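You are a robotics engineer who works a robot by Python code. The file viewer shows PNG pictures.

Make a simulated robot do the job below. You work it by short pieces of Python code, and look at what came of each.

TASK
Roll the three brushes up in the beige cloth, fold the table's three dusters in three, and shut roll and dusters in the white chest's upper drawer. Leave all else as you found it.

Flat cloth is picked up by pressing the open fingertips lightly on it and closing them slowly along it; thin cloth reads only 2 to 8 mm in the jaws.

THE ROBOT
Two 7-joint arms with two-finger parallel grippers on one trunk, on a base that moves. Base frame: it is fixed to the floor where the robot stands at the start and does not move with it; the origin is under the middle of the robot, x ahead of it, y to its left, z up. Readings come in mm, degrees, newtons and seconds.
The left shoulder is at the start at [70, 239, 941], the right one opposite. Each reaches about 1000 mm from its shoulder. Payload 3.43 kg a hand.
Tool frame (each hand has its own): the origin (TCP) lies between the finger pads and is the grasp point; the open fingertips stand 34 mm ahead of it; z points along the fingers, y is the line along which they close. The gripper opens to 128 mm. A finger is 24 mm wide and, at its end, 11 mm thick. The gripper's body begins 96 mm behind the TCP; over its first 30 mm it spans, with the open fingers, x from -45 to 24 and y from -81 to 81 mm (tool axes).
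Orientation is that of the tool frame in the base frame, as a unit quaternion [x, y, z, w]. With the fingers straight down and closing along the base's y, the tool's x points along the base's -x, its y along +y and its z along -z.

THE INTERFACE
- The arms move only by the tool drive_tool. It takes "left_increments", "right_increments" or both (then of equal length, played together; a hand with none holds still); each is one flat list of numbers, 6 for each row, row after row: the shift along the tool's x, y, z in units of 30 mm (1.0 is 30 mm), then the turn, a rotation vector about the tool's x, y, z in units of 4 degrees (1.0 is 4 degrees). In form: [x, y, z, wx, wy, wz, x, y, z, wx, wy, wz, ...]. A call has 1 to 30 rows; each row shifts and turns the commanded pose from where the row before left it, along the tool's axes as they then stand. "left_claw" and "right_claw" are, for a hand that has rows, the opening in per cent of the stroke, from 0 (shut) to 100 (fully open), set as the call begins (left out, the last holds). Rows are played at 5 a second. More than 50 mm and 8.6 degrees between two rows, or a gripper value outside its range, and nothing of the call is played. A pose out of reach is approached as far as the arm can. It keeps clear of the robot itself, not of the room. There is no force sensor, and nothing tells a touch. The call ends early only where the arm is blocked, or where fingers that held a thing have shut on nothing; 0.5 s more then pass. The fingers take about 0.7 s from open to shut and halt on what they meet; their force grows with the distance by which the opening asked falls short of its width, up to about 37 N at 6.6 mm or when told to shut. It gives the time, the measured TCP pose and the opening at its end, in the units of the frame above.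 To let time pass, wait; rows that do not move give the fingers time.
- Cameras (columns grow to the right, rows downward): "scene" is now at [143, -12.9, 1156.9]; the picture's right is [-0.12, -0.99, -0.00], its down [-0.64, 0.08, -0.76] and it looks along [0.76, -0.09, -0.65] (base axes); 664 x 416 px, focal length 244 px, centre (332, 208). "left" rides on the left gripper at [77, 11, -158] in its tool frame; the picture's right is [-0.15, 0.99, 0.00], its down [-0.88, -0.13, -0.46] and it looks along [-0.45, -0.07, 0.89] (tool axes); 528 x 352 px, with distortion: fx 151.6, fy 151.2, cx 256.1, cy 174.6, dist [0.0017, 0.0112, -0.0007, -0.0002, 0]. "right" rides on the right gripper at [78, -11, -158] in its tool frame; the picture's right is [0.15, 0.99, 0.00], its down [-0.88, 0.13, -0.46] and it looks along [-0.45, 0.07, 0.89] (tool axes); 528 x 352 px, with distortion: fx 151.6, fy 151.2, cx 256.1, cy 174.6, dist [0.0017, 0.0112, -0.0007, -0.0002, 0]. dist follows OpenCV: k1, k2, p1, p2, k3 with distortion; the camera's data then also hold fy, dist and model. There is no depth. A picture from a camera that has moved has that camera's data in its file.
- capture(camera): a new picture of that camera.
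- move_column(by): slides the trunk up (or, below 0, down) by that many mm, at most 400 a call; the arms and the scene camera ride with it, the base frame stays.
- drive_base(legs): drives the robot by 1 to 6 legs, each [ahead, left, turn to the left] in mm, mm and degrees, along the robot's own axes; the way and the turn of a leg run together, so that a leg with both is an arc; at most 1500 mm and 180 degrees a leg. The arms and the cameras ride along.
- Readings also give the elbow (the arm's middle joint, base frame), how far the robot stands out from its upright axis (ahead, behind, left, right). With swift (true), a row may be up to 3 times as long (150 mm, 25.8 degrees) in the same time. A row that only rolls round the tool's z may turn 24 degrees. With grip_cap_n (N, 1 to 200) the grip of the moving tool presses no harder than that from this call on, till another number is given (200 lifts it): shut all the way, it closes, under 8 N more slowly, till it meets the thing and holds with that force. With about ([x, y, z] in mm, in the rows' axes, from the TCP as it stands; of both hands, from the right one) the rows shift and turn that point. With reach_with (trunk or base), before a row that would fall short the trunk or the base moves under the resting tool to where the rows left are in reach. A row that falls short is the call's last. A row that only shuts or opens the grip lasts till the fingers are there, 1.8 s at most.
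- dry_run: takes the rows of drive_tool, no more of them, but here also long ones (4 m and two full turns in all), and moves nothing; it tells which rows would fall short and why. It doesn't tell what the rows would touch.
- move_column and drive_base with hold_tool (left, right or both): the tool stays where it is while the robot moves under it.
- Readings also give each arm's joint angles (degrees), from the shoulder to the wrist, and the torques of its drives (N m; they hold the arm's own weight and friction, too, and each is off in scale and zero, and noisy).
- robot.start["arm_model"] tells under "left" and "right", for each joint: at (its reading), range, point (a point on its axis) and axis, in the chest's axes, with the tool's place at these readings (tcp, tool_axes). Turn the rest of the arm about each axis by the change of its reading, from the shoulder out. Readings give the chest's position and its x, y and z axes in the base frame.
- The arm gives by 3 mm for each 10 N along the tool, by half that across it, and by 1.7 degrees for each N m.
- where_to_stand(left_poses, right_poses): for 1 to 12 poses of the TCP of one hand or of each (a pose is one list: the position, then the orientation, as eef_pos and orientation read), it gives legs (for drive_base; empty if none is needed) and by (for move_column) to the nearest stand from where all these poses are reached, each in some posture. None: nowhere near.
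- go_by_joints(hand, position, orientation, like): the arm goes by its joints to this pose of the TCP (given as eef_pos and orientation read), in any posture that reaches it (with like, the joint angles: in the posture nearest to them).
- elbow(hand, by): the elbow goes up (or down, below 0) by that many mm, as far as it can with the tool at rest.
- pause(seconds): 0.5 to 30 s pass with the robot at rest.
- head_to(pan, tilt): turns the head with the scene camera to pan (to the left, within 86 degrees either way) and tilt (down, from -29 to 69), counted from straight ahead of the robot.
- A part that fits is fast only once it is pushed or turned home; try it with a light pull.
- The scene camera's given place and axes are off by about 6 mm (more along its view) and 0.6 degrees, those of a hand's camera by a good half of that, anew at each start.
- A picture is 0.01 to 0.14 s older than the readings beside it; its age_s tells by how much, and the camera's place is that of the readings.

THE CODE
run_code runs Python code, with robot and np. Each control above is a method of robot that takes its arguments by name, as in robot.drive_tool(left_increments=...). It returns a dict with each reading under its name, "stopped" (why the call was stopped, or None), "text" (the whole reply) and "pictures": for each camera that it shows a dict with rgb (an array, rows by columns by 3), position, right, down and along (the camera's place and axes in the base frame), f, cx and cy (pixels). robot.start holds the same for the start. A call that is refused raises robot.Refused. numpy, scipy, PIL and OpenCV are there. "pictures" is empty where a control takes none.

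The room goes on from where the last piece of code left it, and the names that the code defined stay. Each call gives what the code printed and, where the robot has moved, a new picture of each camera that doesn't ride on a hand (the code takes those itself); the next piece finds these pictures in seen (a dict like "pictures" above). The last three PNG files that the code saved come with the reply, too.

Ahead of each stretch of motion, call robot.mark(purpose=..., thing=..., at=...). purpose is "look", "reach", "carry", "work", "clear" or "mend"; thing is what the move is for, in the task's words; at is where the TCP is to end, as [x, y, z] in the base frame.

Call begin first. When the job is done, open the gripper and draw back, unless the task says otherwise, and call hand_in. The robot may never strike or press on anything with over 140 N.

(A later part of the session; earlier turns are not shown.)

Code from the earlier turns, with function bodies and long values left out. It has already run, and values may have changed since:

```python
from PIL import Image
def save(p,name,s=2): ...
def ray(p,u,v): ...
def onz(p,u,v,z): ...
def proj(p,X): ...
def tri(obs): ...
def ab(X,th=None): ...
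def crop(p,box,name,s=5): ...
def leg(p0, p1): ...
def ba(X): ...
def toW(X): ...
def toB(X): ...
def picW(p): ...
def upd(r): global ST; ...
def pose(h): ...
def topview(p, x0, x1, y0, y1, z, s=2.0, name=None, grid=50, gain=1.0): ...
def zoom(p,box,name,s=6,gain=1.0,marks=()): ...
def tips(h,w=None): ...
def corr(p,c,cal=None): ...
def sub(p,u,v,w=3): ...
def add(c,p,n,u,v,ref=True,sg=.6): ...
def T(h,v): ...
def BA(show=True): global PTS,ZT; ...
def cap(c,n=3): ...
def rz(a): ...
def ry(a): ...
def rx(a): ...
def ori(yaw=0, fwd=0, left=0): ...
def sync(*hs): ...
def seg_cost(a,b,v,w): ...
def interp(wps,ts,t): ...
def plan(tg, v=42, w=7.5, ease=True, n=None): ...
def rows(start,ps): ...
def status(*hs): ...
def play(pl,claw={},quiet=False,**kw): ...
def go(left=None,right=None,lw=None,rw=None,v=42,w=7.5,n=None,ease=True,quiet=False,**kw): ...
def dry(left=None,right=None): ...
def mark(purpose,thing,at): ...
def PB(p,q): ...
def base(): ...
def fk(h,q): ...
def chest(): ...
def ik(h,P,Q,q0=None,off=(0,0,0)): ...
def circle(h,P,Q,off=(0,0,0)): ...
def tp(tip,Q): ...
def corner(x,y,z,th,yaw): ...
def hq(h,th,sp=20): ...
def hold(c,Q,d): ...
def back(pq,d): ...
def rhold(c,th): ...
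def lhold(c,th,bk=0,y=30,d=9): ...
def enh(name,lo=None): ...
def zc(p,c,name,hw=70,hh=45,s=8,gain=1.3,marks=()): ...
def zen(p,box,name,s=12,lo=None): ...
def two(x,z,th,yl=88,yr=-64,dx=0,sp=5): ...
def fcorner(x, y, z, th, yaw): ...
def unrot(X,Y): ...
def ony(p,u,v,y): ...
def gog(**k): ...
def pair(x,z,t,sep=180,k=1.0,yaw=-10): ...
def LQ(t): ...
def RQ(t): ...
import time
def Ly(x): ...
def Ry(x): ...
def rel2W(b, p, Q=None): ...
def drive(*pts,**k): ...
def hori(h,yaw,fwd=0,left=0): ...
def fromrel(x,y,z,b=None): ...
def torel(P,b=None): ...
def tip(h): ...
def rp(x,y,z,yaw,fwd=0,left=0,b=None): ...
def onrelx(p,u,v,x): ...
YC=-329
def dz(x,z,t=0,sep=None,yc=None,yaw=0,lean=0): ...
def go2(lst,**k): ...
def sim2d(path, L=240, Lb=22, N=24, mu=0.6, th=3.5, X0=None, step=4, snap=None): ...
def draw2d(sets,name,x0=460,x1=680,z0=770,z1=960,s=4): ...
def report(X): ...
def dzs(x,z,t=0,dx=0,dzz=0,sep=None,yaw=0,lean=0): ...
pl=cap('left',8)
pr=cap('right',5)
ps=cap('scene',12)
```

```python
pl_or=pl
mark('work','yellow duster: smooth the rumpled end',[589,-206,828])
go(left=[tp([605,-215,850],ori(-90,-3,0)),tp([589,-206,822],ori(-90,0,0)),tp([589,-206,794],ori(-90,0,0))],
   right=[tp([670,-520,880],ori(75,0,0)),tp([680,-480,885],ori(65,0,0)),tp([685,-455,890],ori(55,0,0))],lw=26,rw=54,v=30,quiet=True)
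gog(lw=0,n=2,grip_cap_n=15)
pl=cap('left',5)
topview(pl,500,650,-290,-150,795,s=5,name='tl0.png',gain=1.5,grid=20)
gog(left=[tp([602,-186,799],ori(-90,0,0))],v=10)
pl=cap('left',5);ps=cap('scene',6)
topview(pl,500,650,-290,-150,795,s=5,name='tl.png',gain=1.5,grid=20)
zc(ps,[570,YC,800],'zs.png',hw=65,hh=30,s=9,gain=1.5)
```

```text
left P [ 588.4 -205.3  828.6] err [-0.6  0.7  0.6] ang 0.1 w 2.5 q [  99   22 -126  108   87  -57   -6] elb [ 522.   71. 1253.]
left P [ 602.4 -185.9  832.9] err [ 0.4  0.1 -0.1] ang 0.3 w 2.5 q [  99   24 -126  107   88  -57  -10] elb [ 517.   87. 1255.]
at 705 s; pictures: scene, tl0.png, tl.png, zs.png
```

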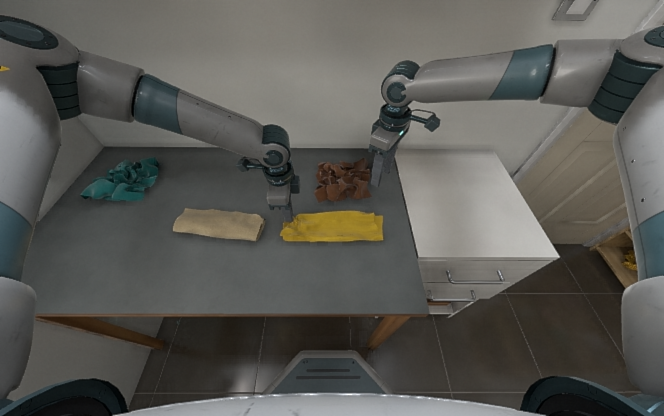

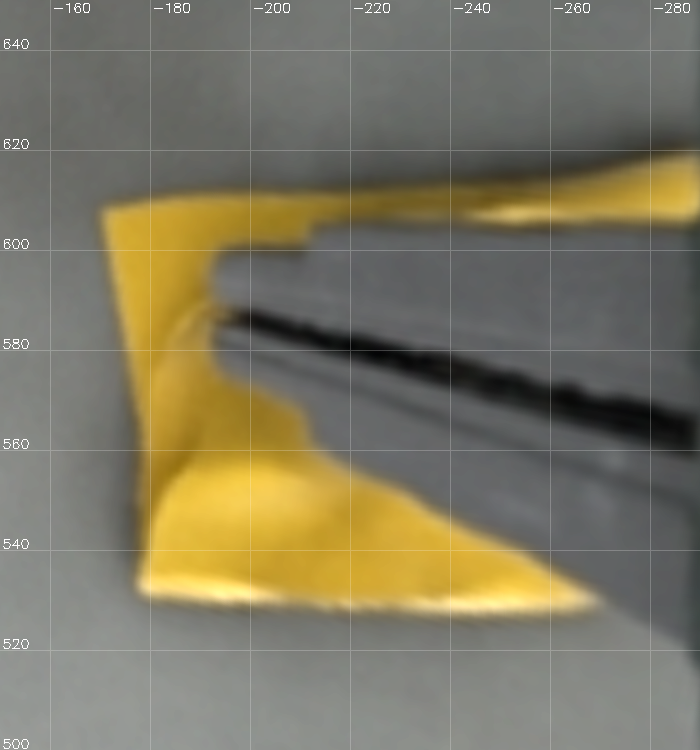

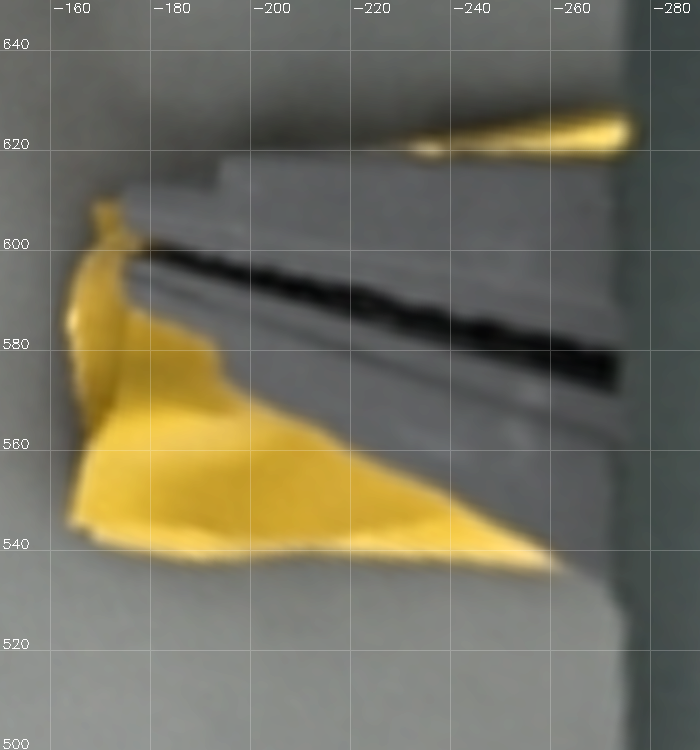

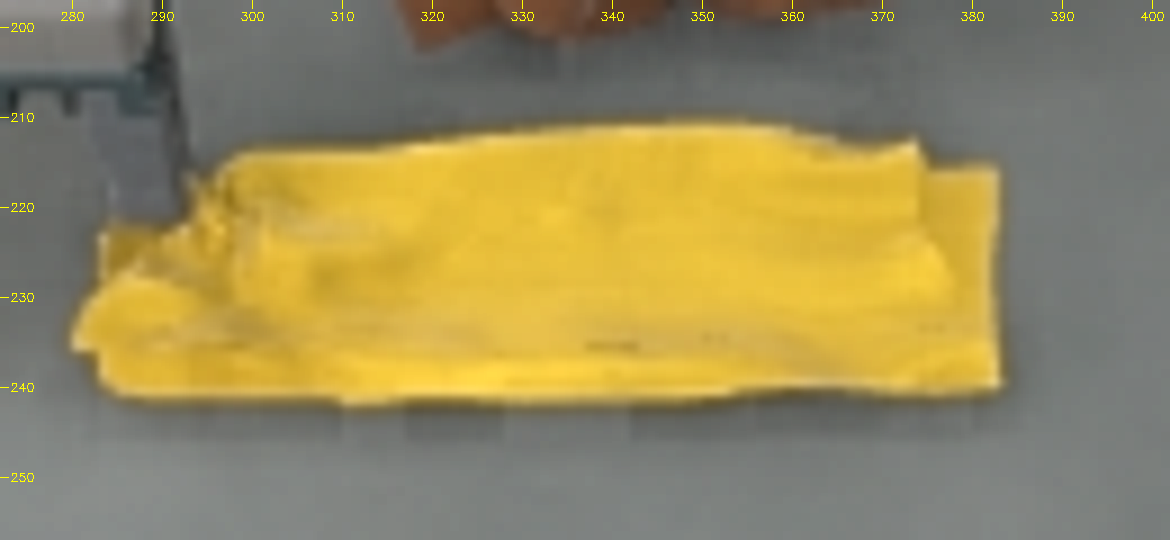

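```python
gog(left=[tp([596,-198,797],ori(-90,0,0))],v=10,quiet=True)
mark('reach','two corners of the brown duster',[680,-285,925])
gog(left=[tp([596,-197,803],ori(-90,0,0)),tp([600,-197,830],ori(-88,0,0)),tp([672,-272,885],ori(-50,0,0))],lw=30,v=30,w=9)
pl=cap('left',8);ps=cap('scene',6);pr=cap('right',8)
topview(pl,500,650,-330,-150,795,s=5,name='tl.png',gain=1.5,grid=20)
zc(ps,[570,YC,800],'zs.png',hw=65,hh=30,s=9,gain=1.5)
save(pr,'r.png')
```

```text
left P [ 671.7 -272.2  918.6] err [-0.3 -0.2 -0.4] ang 0.3 w 29.5 q [ 104   13 -120   91  104  -64   20] elb [ 532.    6. 1297.]
at 708 s; pictures: scene, tl.png, zs.png, r.png
```

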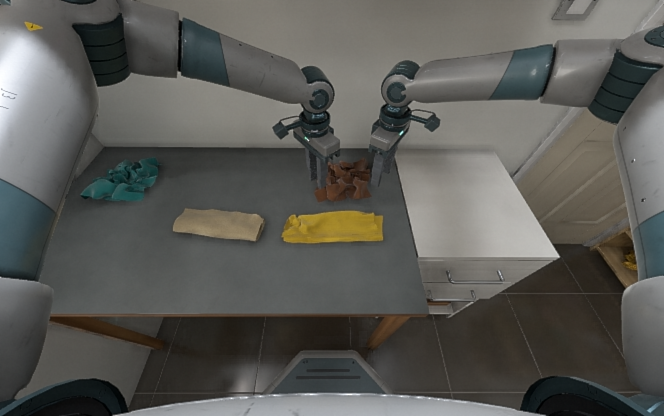

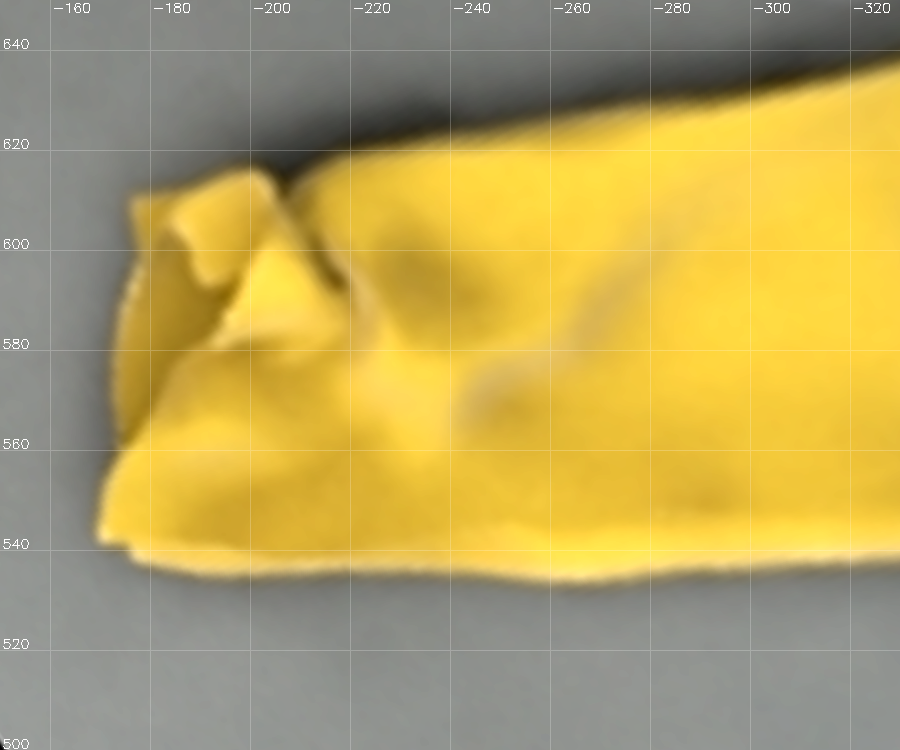

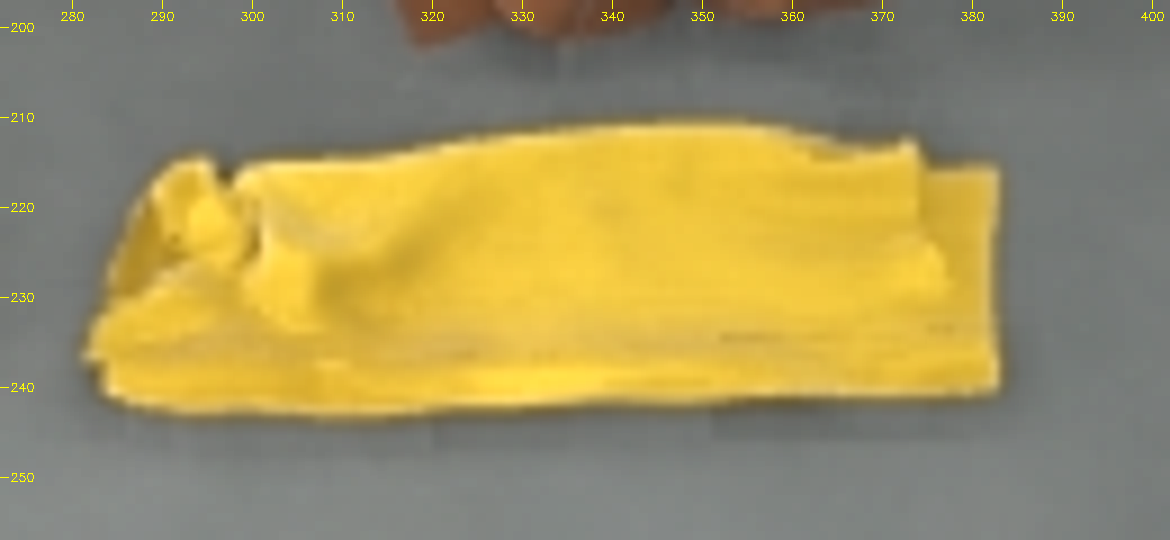

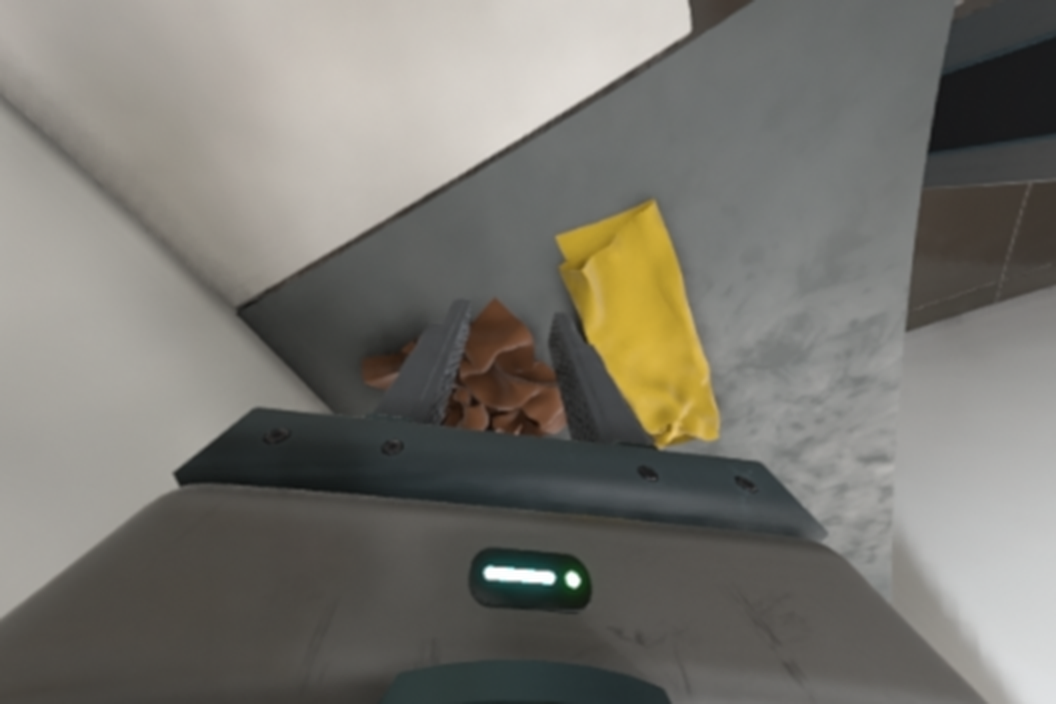

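```python
topview(pl,650,830,-400,-220,790,s=5,name='tl.png',gain=2.2,grid=20)
topview(pr,650,830,-500,-320,790,s=5,name='tr.png',gain=1.8,grid=20)
zoom(ps,(308,152,380,208),'zs.png',14,2.0)
```

```text
at 708 s; pictures: tl.png, tr.png, zs.png
```

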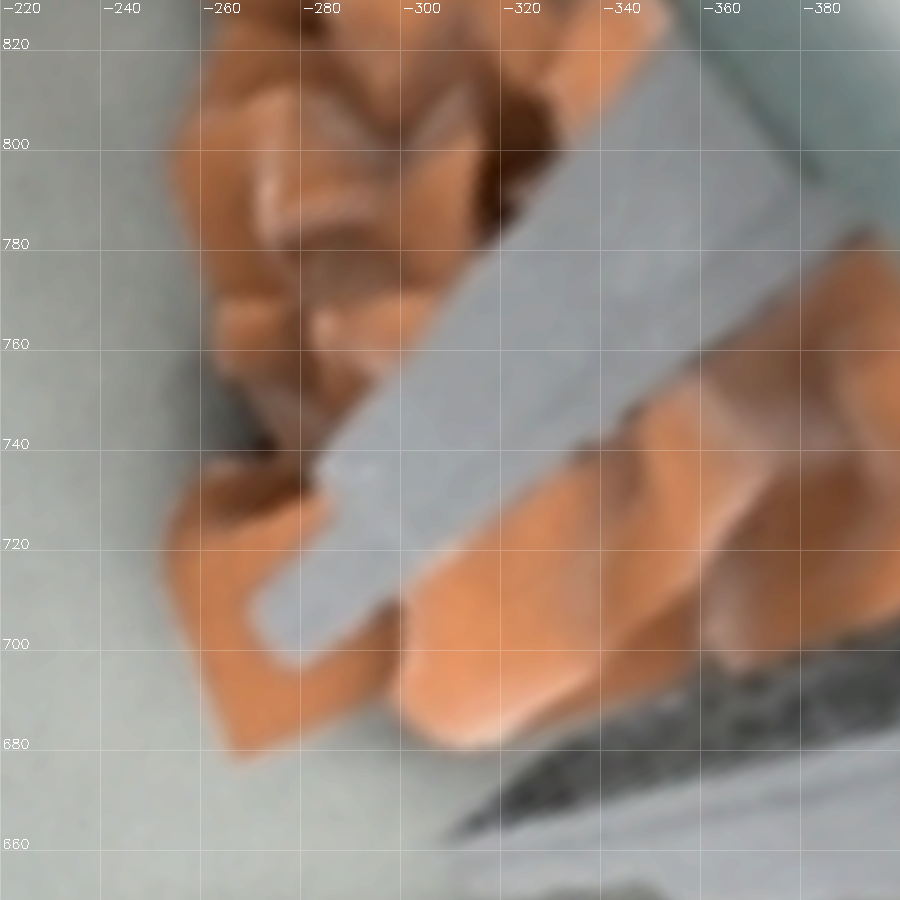

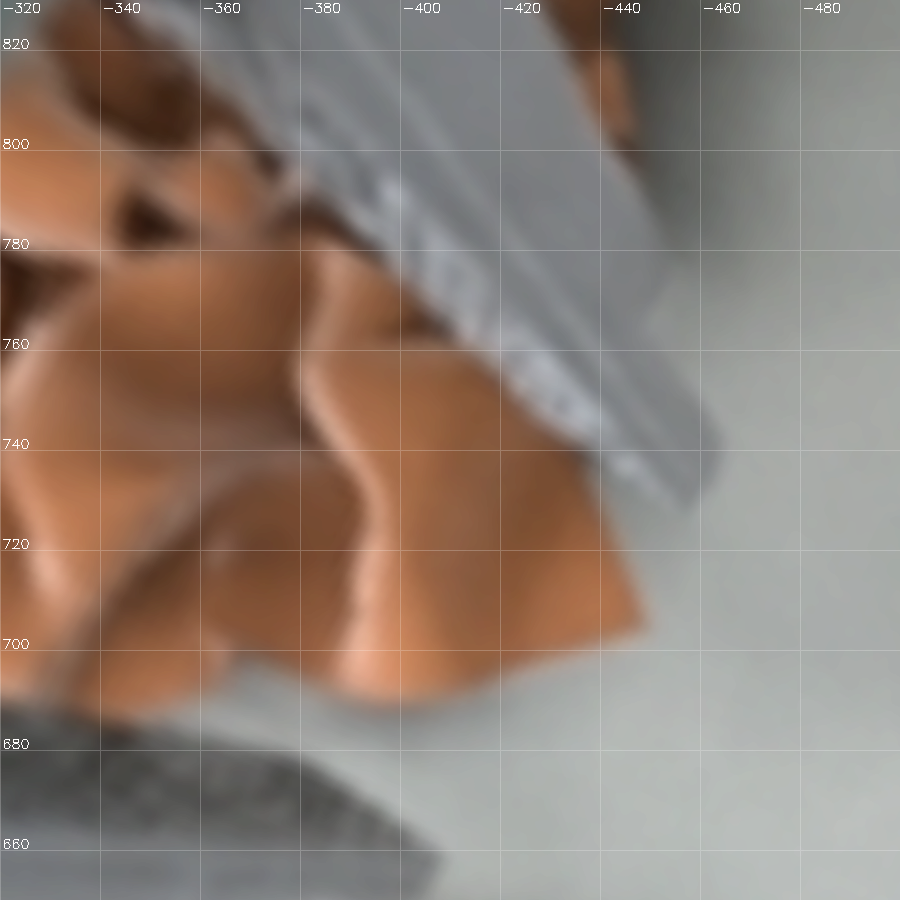

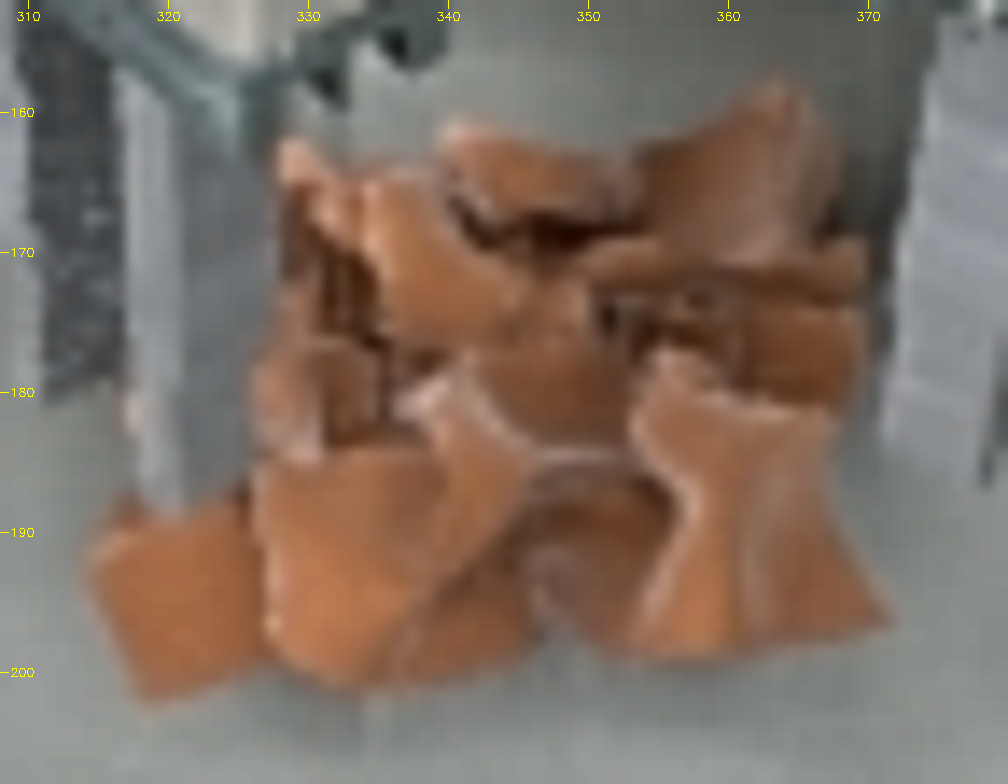

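```python
zoom(pl,(205,115,315,225),'zl.png',8,2.4)
zoom(pr,(175,135,295,225),'zr.png',8,2.0)
topview(pl_or,650,900,-470,-220,795,s=4,name='tl.png',gain=2.2,grid=20)
```

```text
at 708 s; pictures: zl.png, zr.png, tl.png
```

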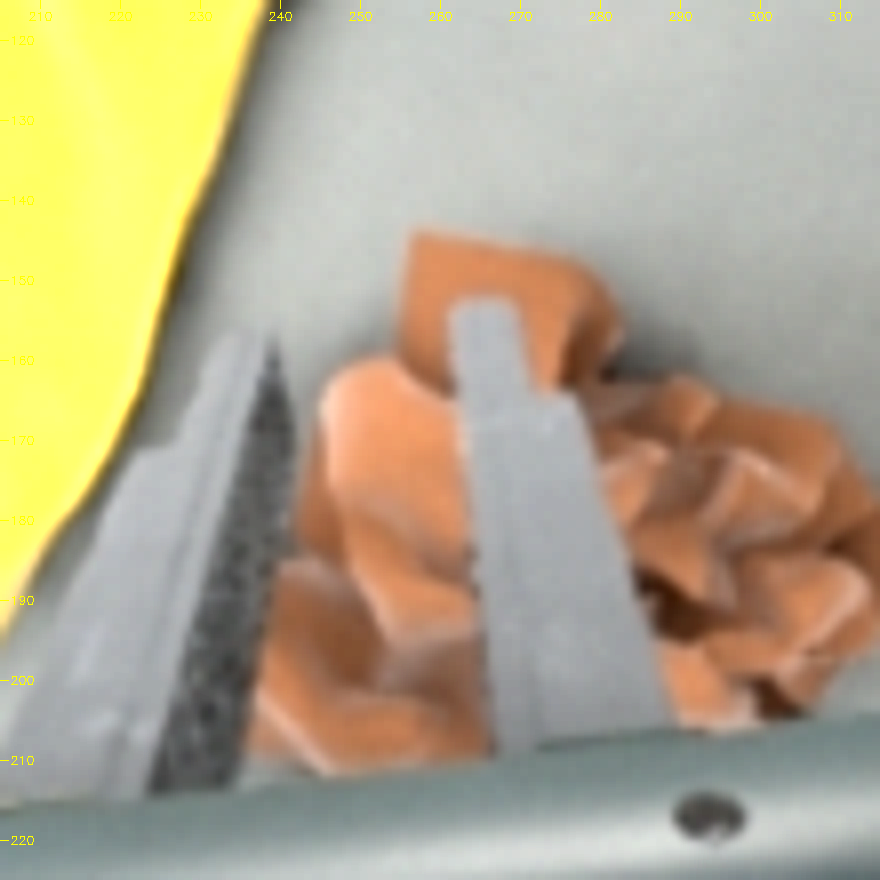

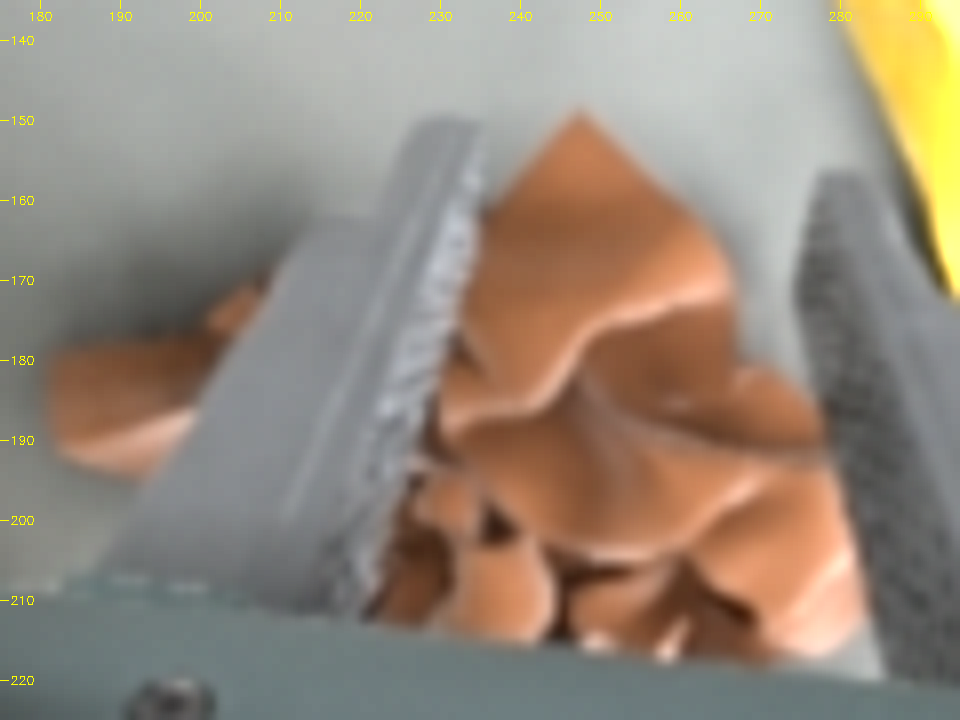

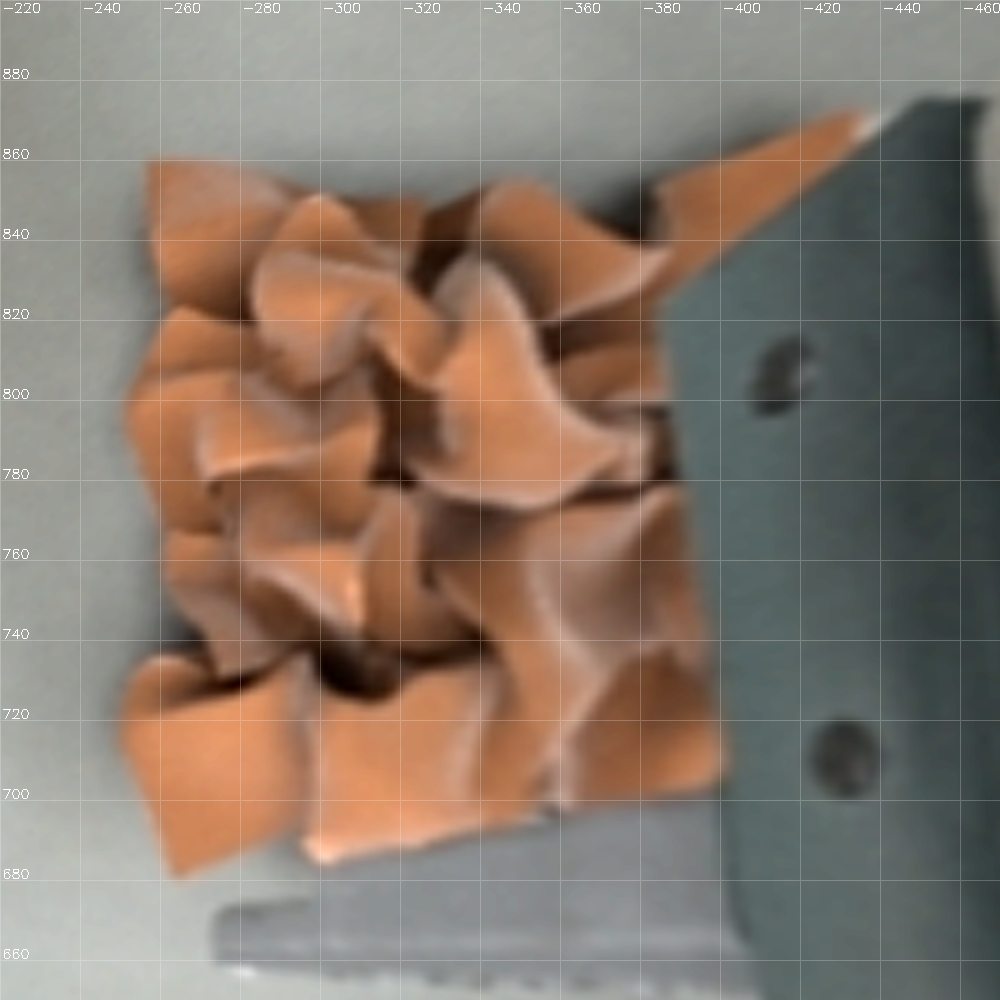

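```python
CL,e=tri([(pl,256.5,143.5),(ps,318.5,203)]);print(CL,e)
CR,e=tri([(pr,247.5,148),(ps,372,197)]);print(CR,e)
print(tri([(pl,278,148),(ps,314,191.5)]),tri([(pr,263,163),(ps,361,199)]))
def cgrasp(C,az,d=14,z=779.3,fwd=0,left=0):
    # az: azimuth in which the corner's tip points
    c=np.array(C[:2])-d*np.array([np.cos(np.radians(az)),np.sin(np.radians(az))]);yaw=(az-180+180)%360-180
    return np.r_[c,z],ori(yaw,fwd,left)
gl,QL=cgrasp(CL,157,14);gr,QR=cgrasp(CR,-115,15)
print(gl,gr)
go(left=[tp(gl+[0,0,45],QL),tp(gl+[0,0,20],QL)],right=[tp(gr+[0,0,48],QR),tp(gr+[0,0,20],QR)],lw=54,rw=56,v=28)
pl=cap('left',5);pr=cap('right',5)
zoom(pl,(205,115,315,205),'zl.png',8,2.4)
zoom(pr,(200,115,310,205),'zr.png',8,2.0)
```

```text
[ 679.2 -270.1  777.9] [array([-0. ,  0.3]), array([-0.2,  0.1])]
[ 705.9 -447.9  777.9] [array([ 0., -0.]), array([0., 0.])]
(array([ 719.2, -253.8,  788.3]), [array([-0.1,  0.6]), array([-0.3,  0.2])]) (array([ 690.2, -408.5,  787.3]), [array([ 0.1, -0.4]), array([-0.2, -0.2])])
[ 692.1 -275.6  779.3] [ 712.2 -434.3  779.3]
left P [ 691.6 -275.8  833.3] err [-0.5 -0.2  0. ] ang 0.2 w 53.5 q [  97   10 -124   83  102  -58   44] elb [ 543.  -20. 1243.]
right P [ 711.8 -433.6  833.8] err [-0.4  0.7  0.5] ang 0.3 w 56.5 q [  91   24 -113   85   92  -67   -4] elb [ 524. -688. 1201.]
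at 709 s; pictures: scene, zl.png, zr.png
```

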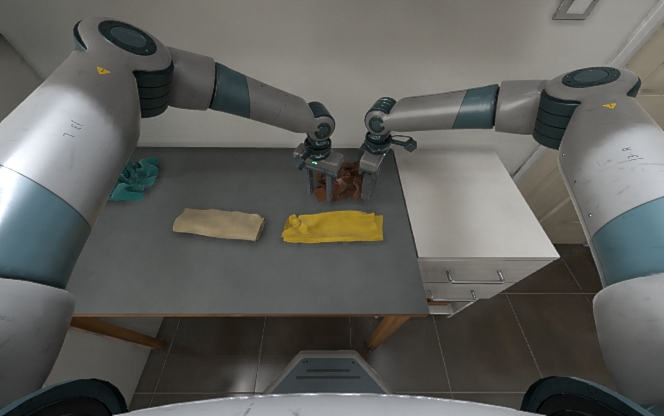

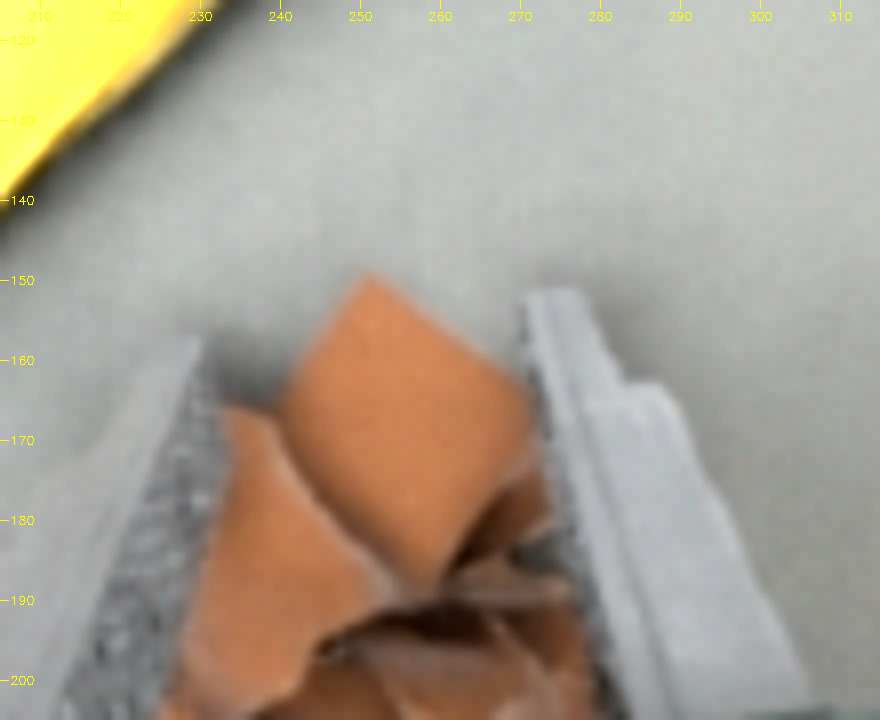

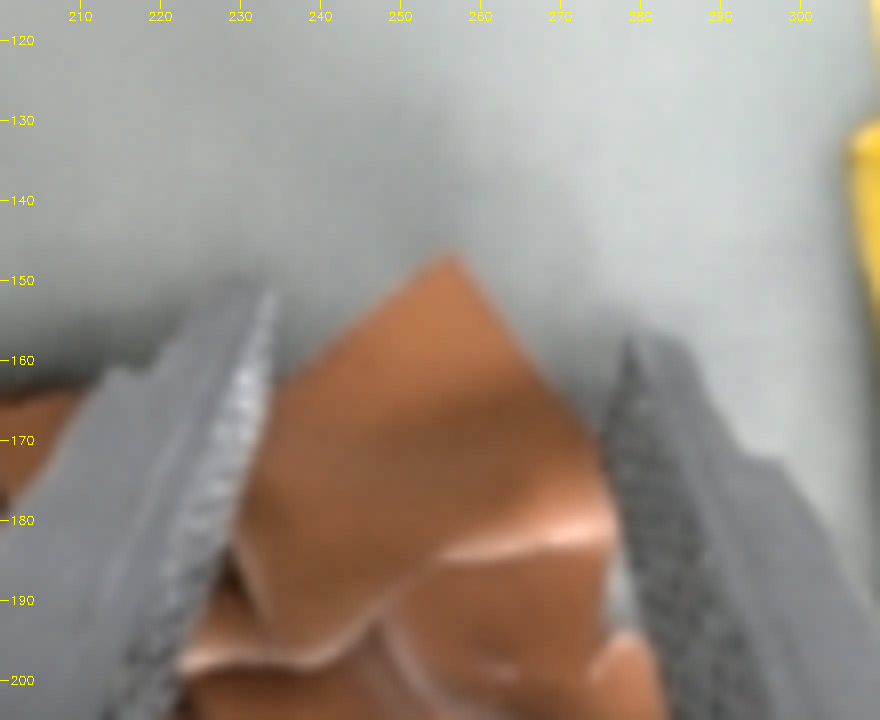

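```python
gl,QL=cgrasp(CL+[1,2,0],149,12,z=778.8);gr,QR=cgrasp(CR,-115,15,z=778.4)
go(left=[tp(gl,QL)],right=[tp(gr,QR)],v=14)
gog(lw=0,rw=0,n=3,grip_cap_n=25)
pl=cap('left',5);pr=cap('right',5)
zoom(pl,(205,115,315,205),'zl.png',8,2.4)
zoom(pr,(200,115,310,205),'zr.png',8,2.0)
```

```text
left P [ 690.4 -274.1  815.4] err [-0.1  0.2  2.6] ang 0.4 w 53.5 q [  95   10 -124   82  100  -58   37] elb [ 545.  -21. 1228.]
right P [ 711.7 -433.6  813.6] err [-0.6  0.7  1.2] ang 0.2 w 55.6 q [  88   23 -113   83   91  -66   -4] elb [ 525. -685. 1187.]
left P [ 691.6 -273.4  815.5] err [1.1 0.9 2.7] ang 0.5 w 2.4 q [  95   10 -125   82  101  -57   37] elb [ 544.  -20. 1230.]
right P [ 712.2 -433.6  813.5] err [-0.1  0.7  1.1] ang 0.1 w 2.2 q [  88   23 -113   83   91  -66   -5] elb [ 525. -685. 1186.]
at 714 s; pictures: scene, zl.png, zr.png
```

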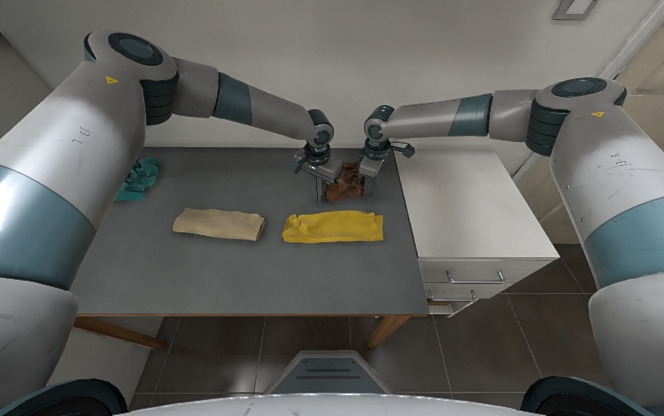

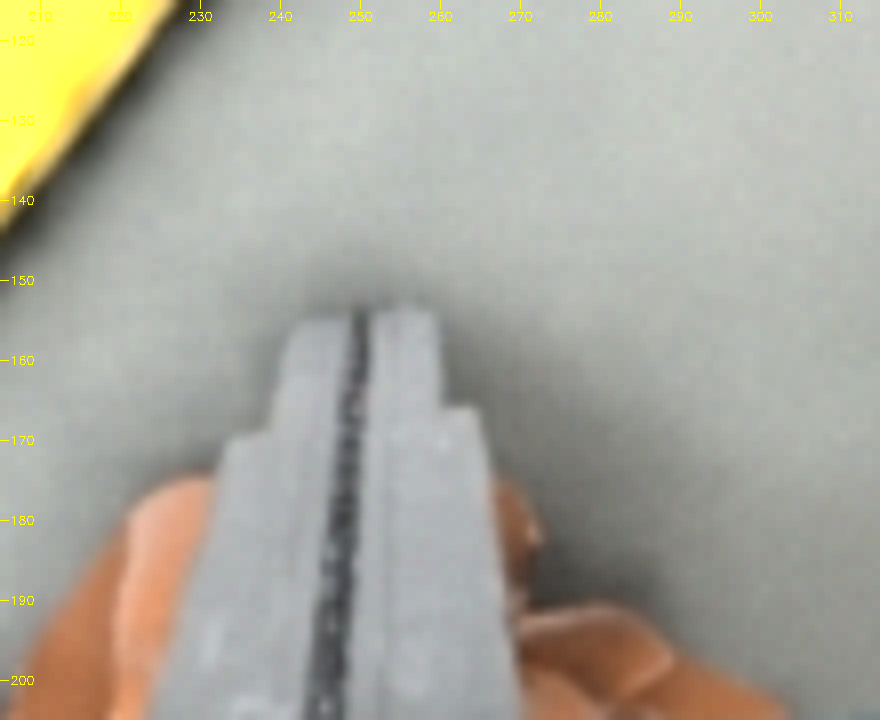

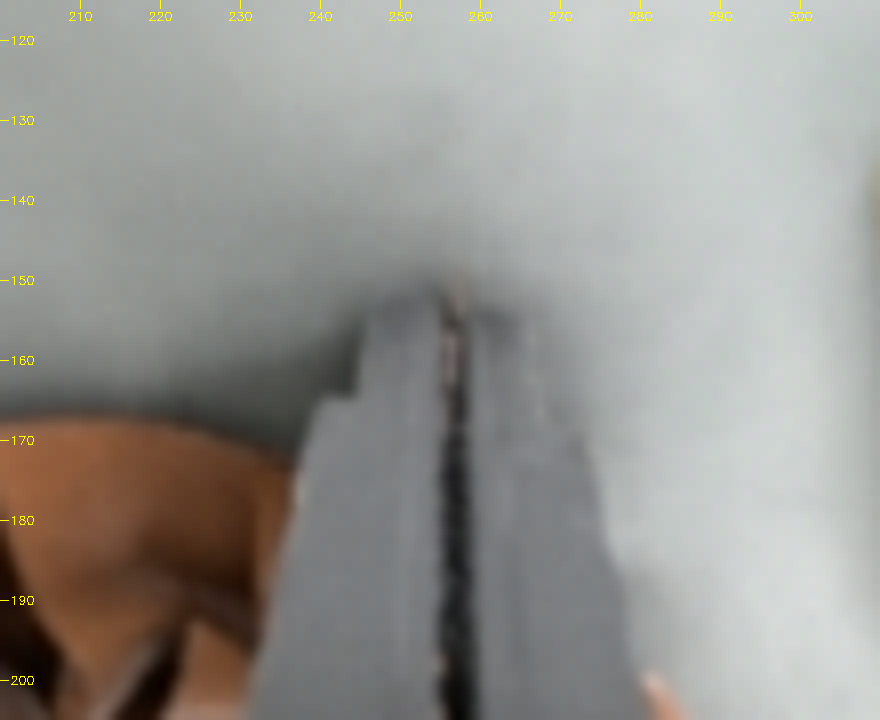

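```python
YC=-340
mark('carry','brown duster',[770,YC,1134])
go(left=[tp([700,-268,850],ori(-45,2,0)),tp([740,-240,980],ori(-75,5,0)),tp([770,YC+118,1100],ori(-90,8,0))],
   right=[tp([715,-440,850],ori(70,2,0)),tp([742,-452,980],ori(82,5,0)),tp([770,YC-118,1100],ori(90,8,0))],v=36)
ps=cap('scene',6)
zc(ps,[770,YC,960],'zs.png',hw=70,hh=65,s=7,gain=1.9)
```

```text
left P [ 764.8 -221.6 1134.2] err [-0.4  0.4  0.5] ang 0.2 w 2.4 q [ 116   17 -110   76  110  -81  -36] elb [ 500.   31. 1383.]
right P [ 765.3 -456.5 1134.4] err [0.1 1.5 0.7] ang 0.4 w 2.2 q [ 112   26 -103   79  104  -86  -38] elb [ 493. -701. 1356.]
at 719 s; pictures: scene, zs.png
```

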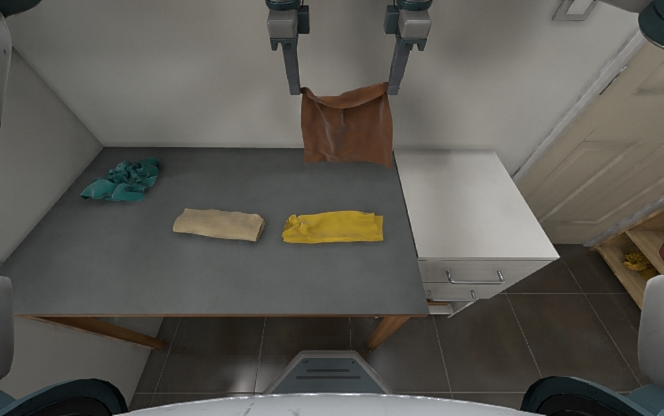

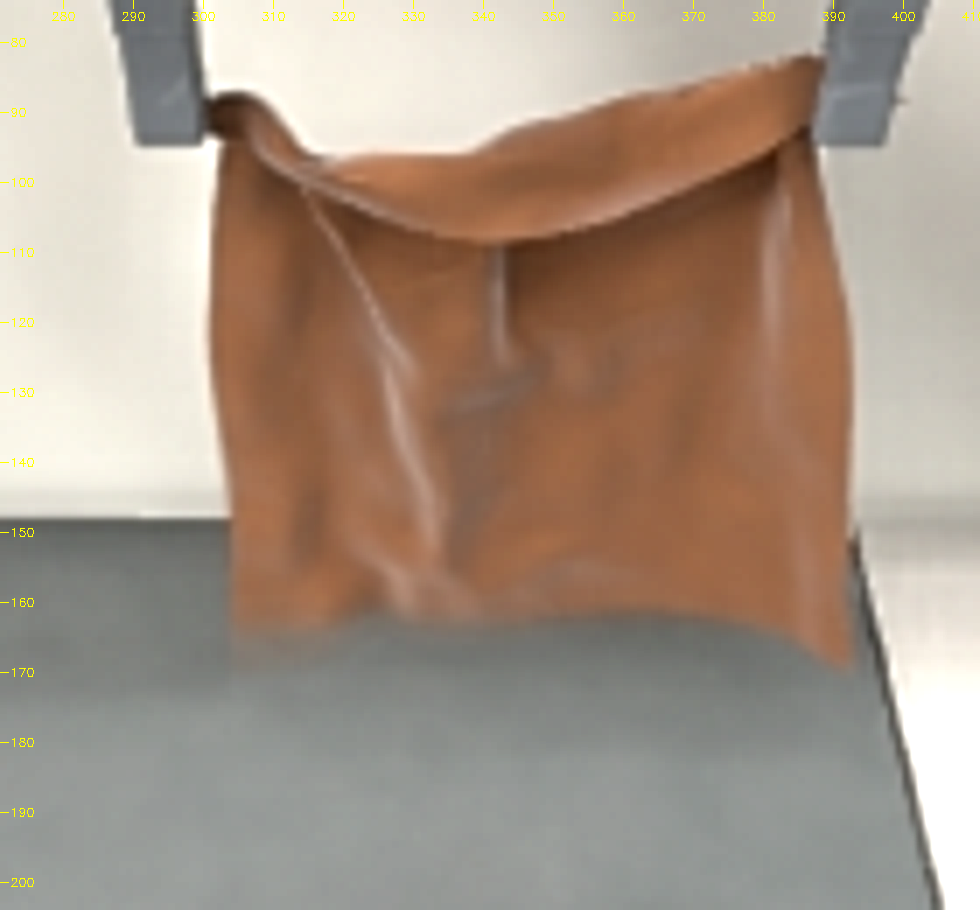

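```python
SEP=264
go2([dz(778,1075,8)],v=14)
time.sleep(1.5)
ps=cap('scene',6);pl=cap('left',4);pr=cap('right',4)
zc(ps,[778,YC,950],'zs.png',hw=70,hh=60,s=7,gain=1.9)
zoom(pl,(220,110,280,170),'zl.png',10,1.8);zoom(pr,(230,110,290,170),'zr.png',10,1.8)
```

```text
left P [ 773.3 -209.1 1108.4] err [ 0.1 -1.1 -0.3] ang 0.4 w 2.4 q [ 113   18 -110   76  108  -79  -37] elb [ 504.   40. 1366.]
right P [ 773.3 -469.5 1109.6] err [-0.   2.5  0.9] ang 0.1 w 2.2 q [ 110   27 -103   79  102  -84  -39] elb [ 495. -709. 1340.]
at 722 s; pictures: scene, zs.png, zl.png, zr.png
```

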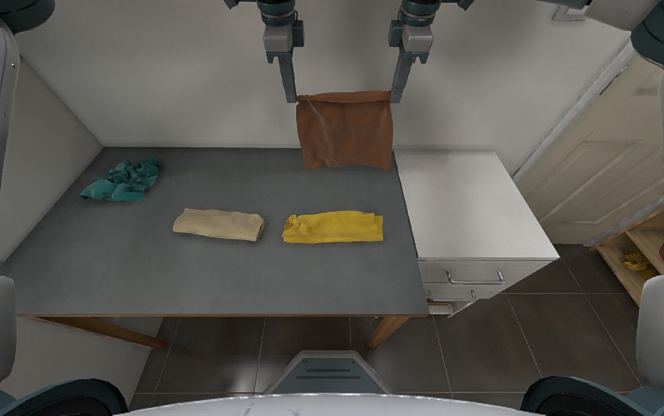

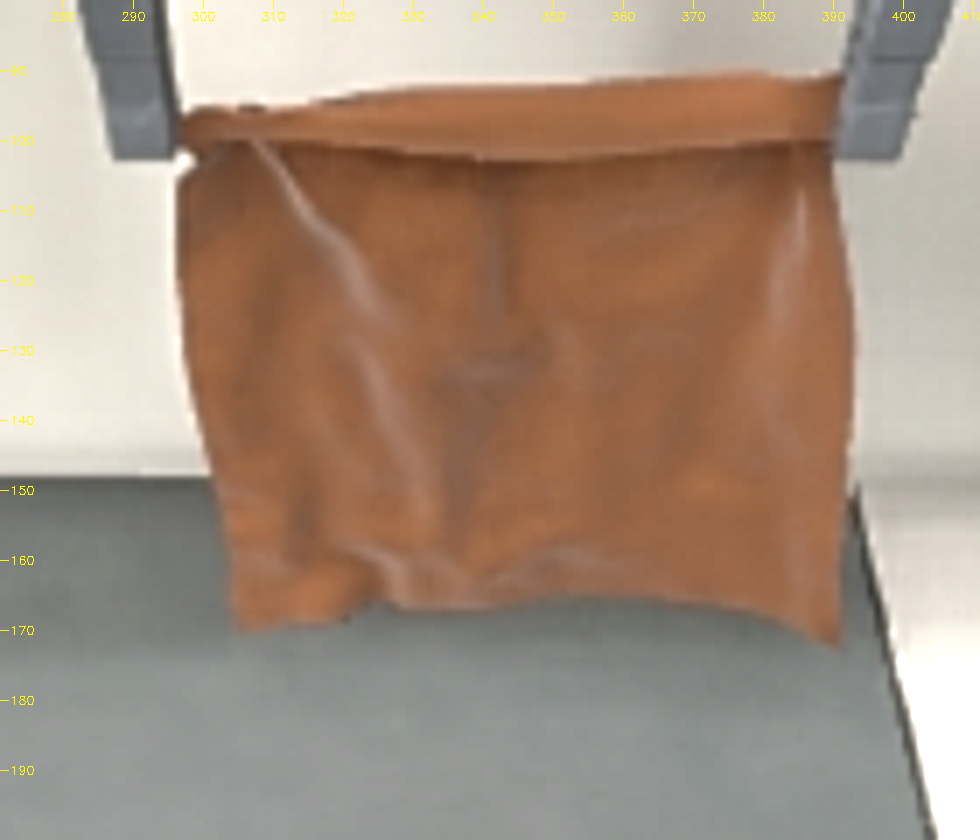

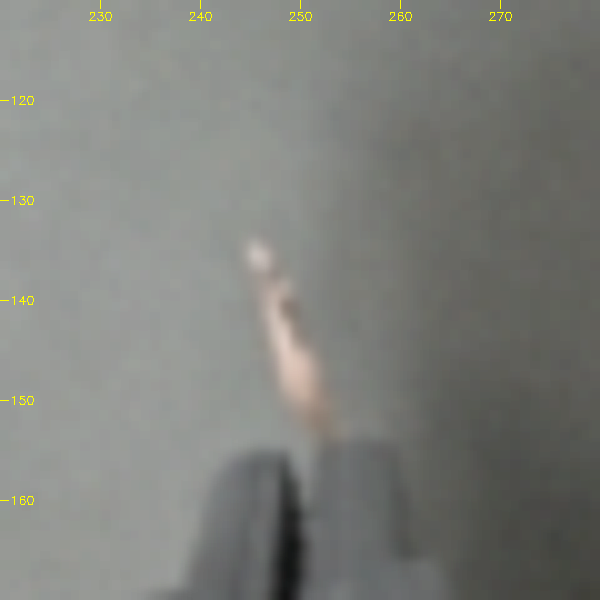

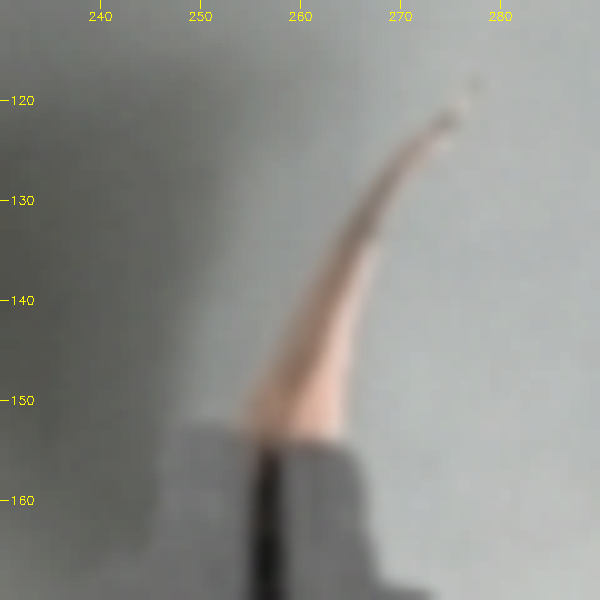

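```python
X1,e1=tri([(ps,305,170),(pl,245.5,134.5)]);X2,e2=tri([(ps,391,172.5),(pr,277.5,118)])
print(X1,e1,X2,e2,np.linalg.norm(X1-X2))
def onx(p,u,v,x):
    d=ray(p,u,v);return p['position']+d*(x-p['position'][0])/d[0]
print([onx(ps,u,v,782).round() for u,v in [(335,167),(360,165.5),(297,120),(393,125),(345,103),(345,92)]])
ps=cap('scene',12);zoom(ps,(295,145,365,178),'zs.png',15,2.0)
```

```text
[ 787.2 -222.7  821.3] [array([-0.1,  0. ]), array([0.1, 0.1])] [ 757.6 -504.5  841.7] [array([-0.4, -0.1]), array([ 0.3, -0.4])] 284.14853427046336
[array([ 782., -324.,  841.]), array([ 782., -406.,  848.]), array([ 782., -217., 1014.]), array([ 782., -482., 1001.]), array([ 782., -345., 1065.]), array([ 782., -344., 1093.])]
at 722 s; pictures: zs.png
```

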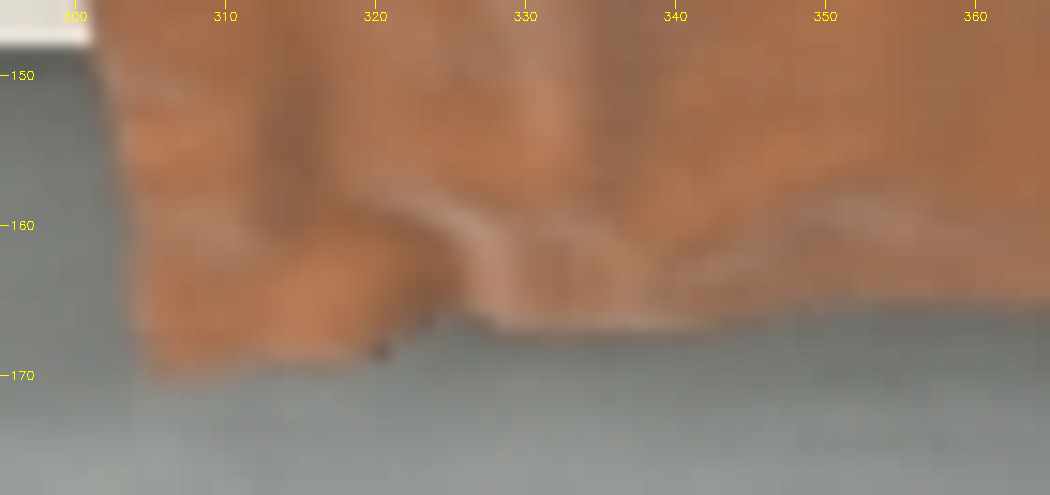

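```python
SEP=260;YC=-335
mark('work','brown duster: fold in three',[658,YC,981])
go2([dzs(812,1048,10,0,-6),dzs(803,1026,10,0,-8),dzs(750,1010,6,0,-8),dzs(658,947,0,0,-8)],v=17)
ps=cap('scene',5);pl=cap('left',5);pr=cap('right',5)
zc(ps,[690,YC,850],'zs.png',hw=75,hh=50,s=7,gain=1.9)
topview(pl,620,840,-360,-160,781,s=4,name='tl.png',gain=1.9,grid=20)
topview(pr,620,840,-540,-340,781,s=4,name='tr.png',gain=1.7,grid=20)
```

```text
left P [ 657.6 -204.9  988.7] err [-0.4  0.1 -0.3] ang 0.2 w 2.4 q [ 109   24 -115   99  105  -71  -21] elb [ 503.   84. 1327.]
right P [ 658.3 -463.5  973.3] err [0.3 1.5 0.3] ang 0.2 w 2.2 q [ 103   33 -108  102   98  -77  -24] elb [ 489. -751. 1283.]
at 725 s; pictures: scene, zs.png, tl.png, tr.png
```

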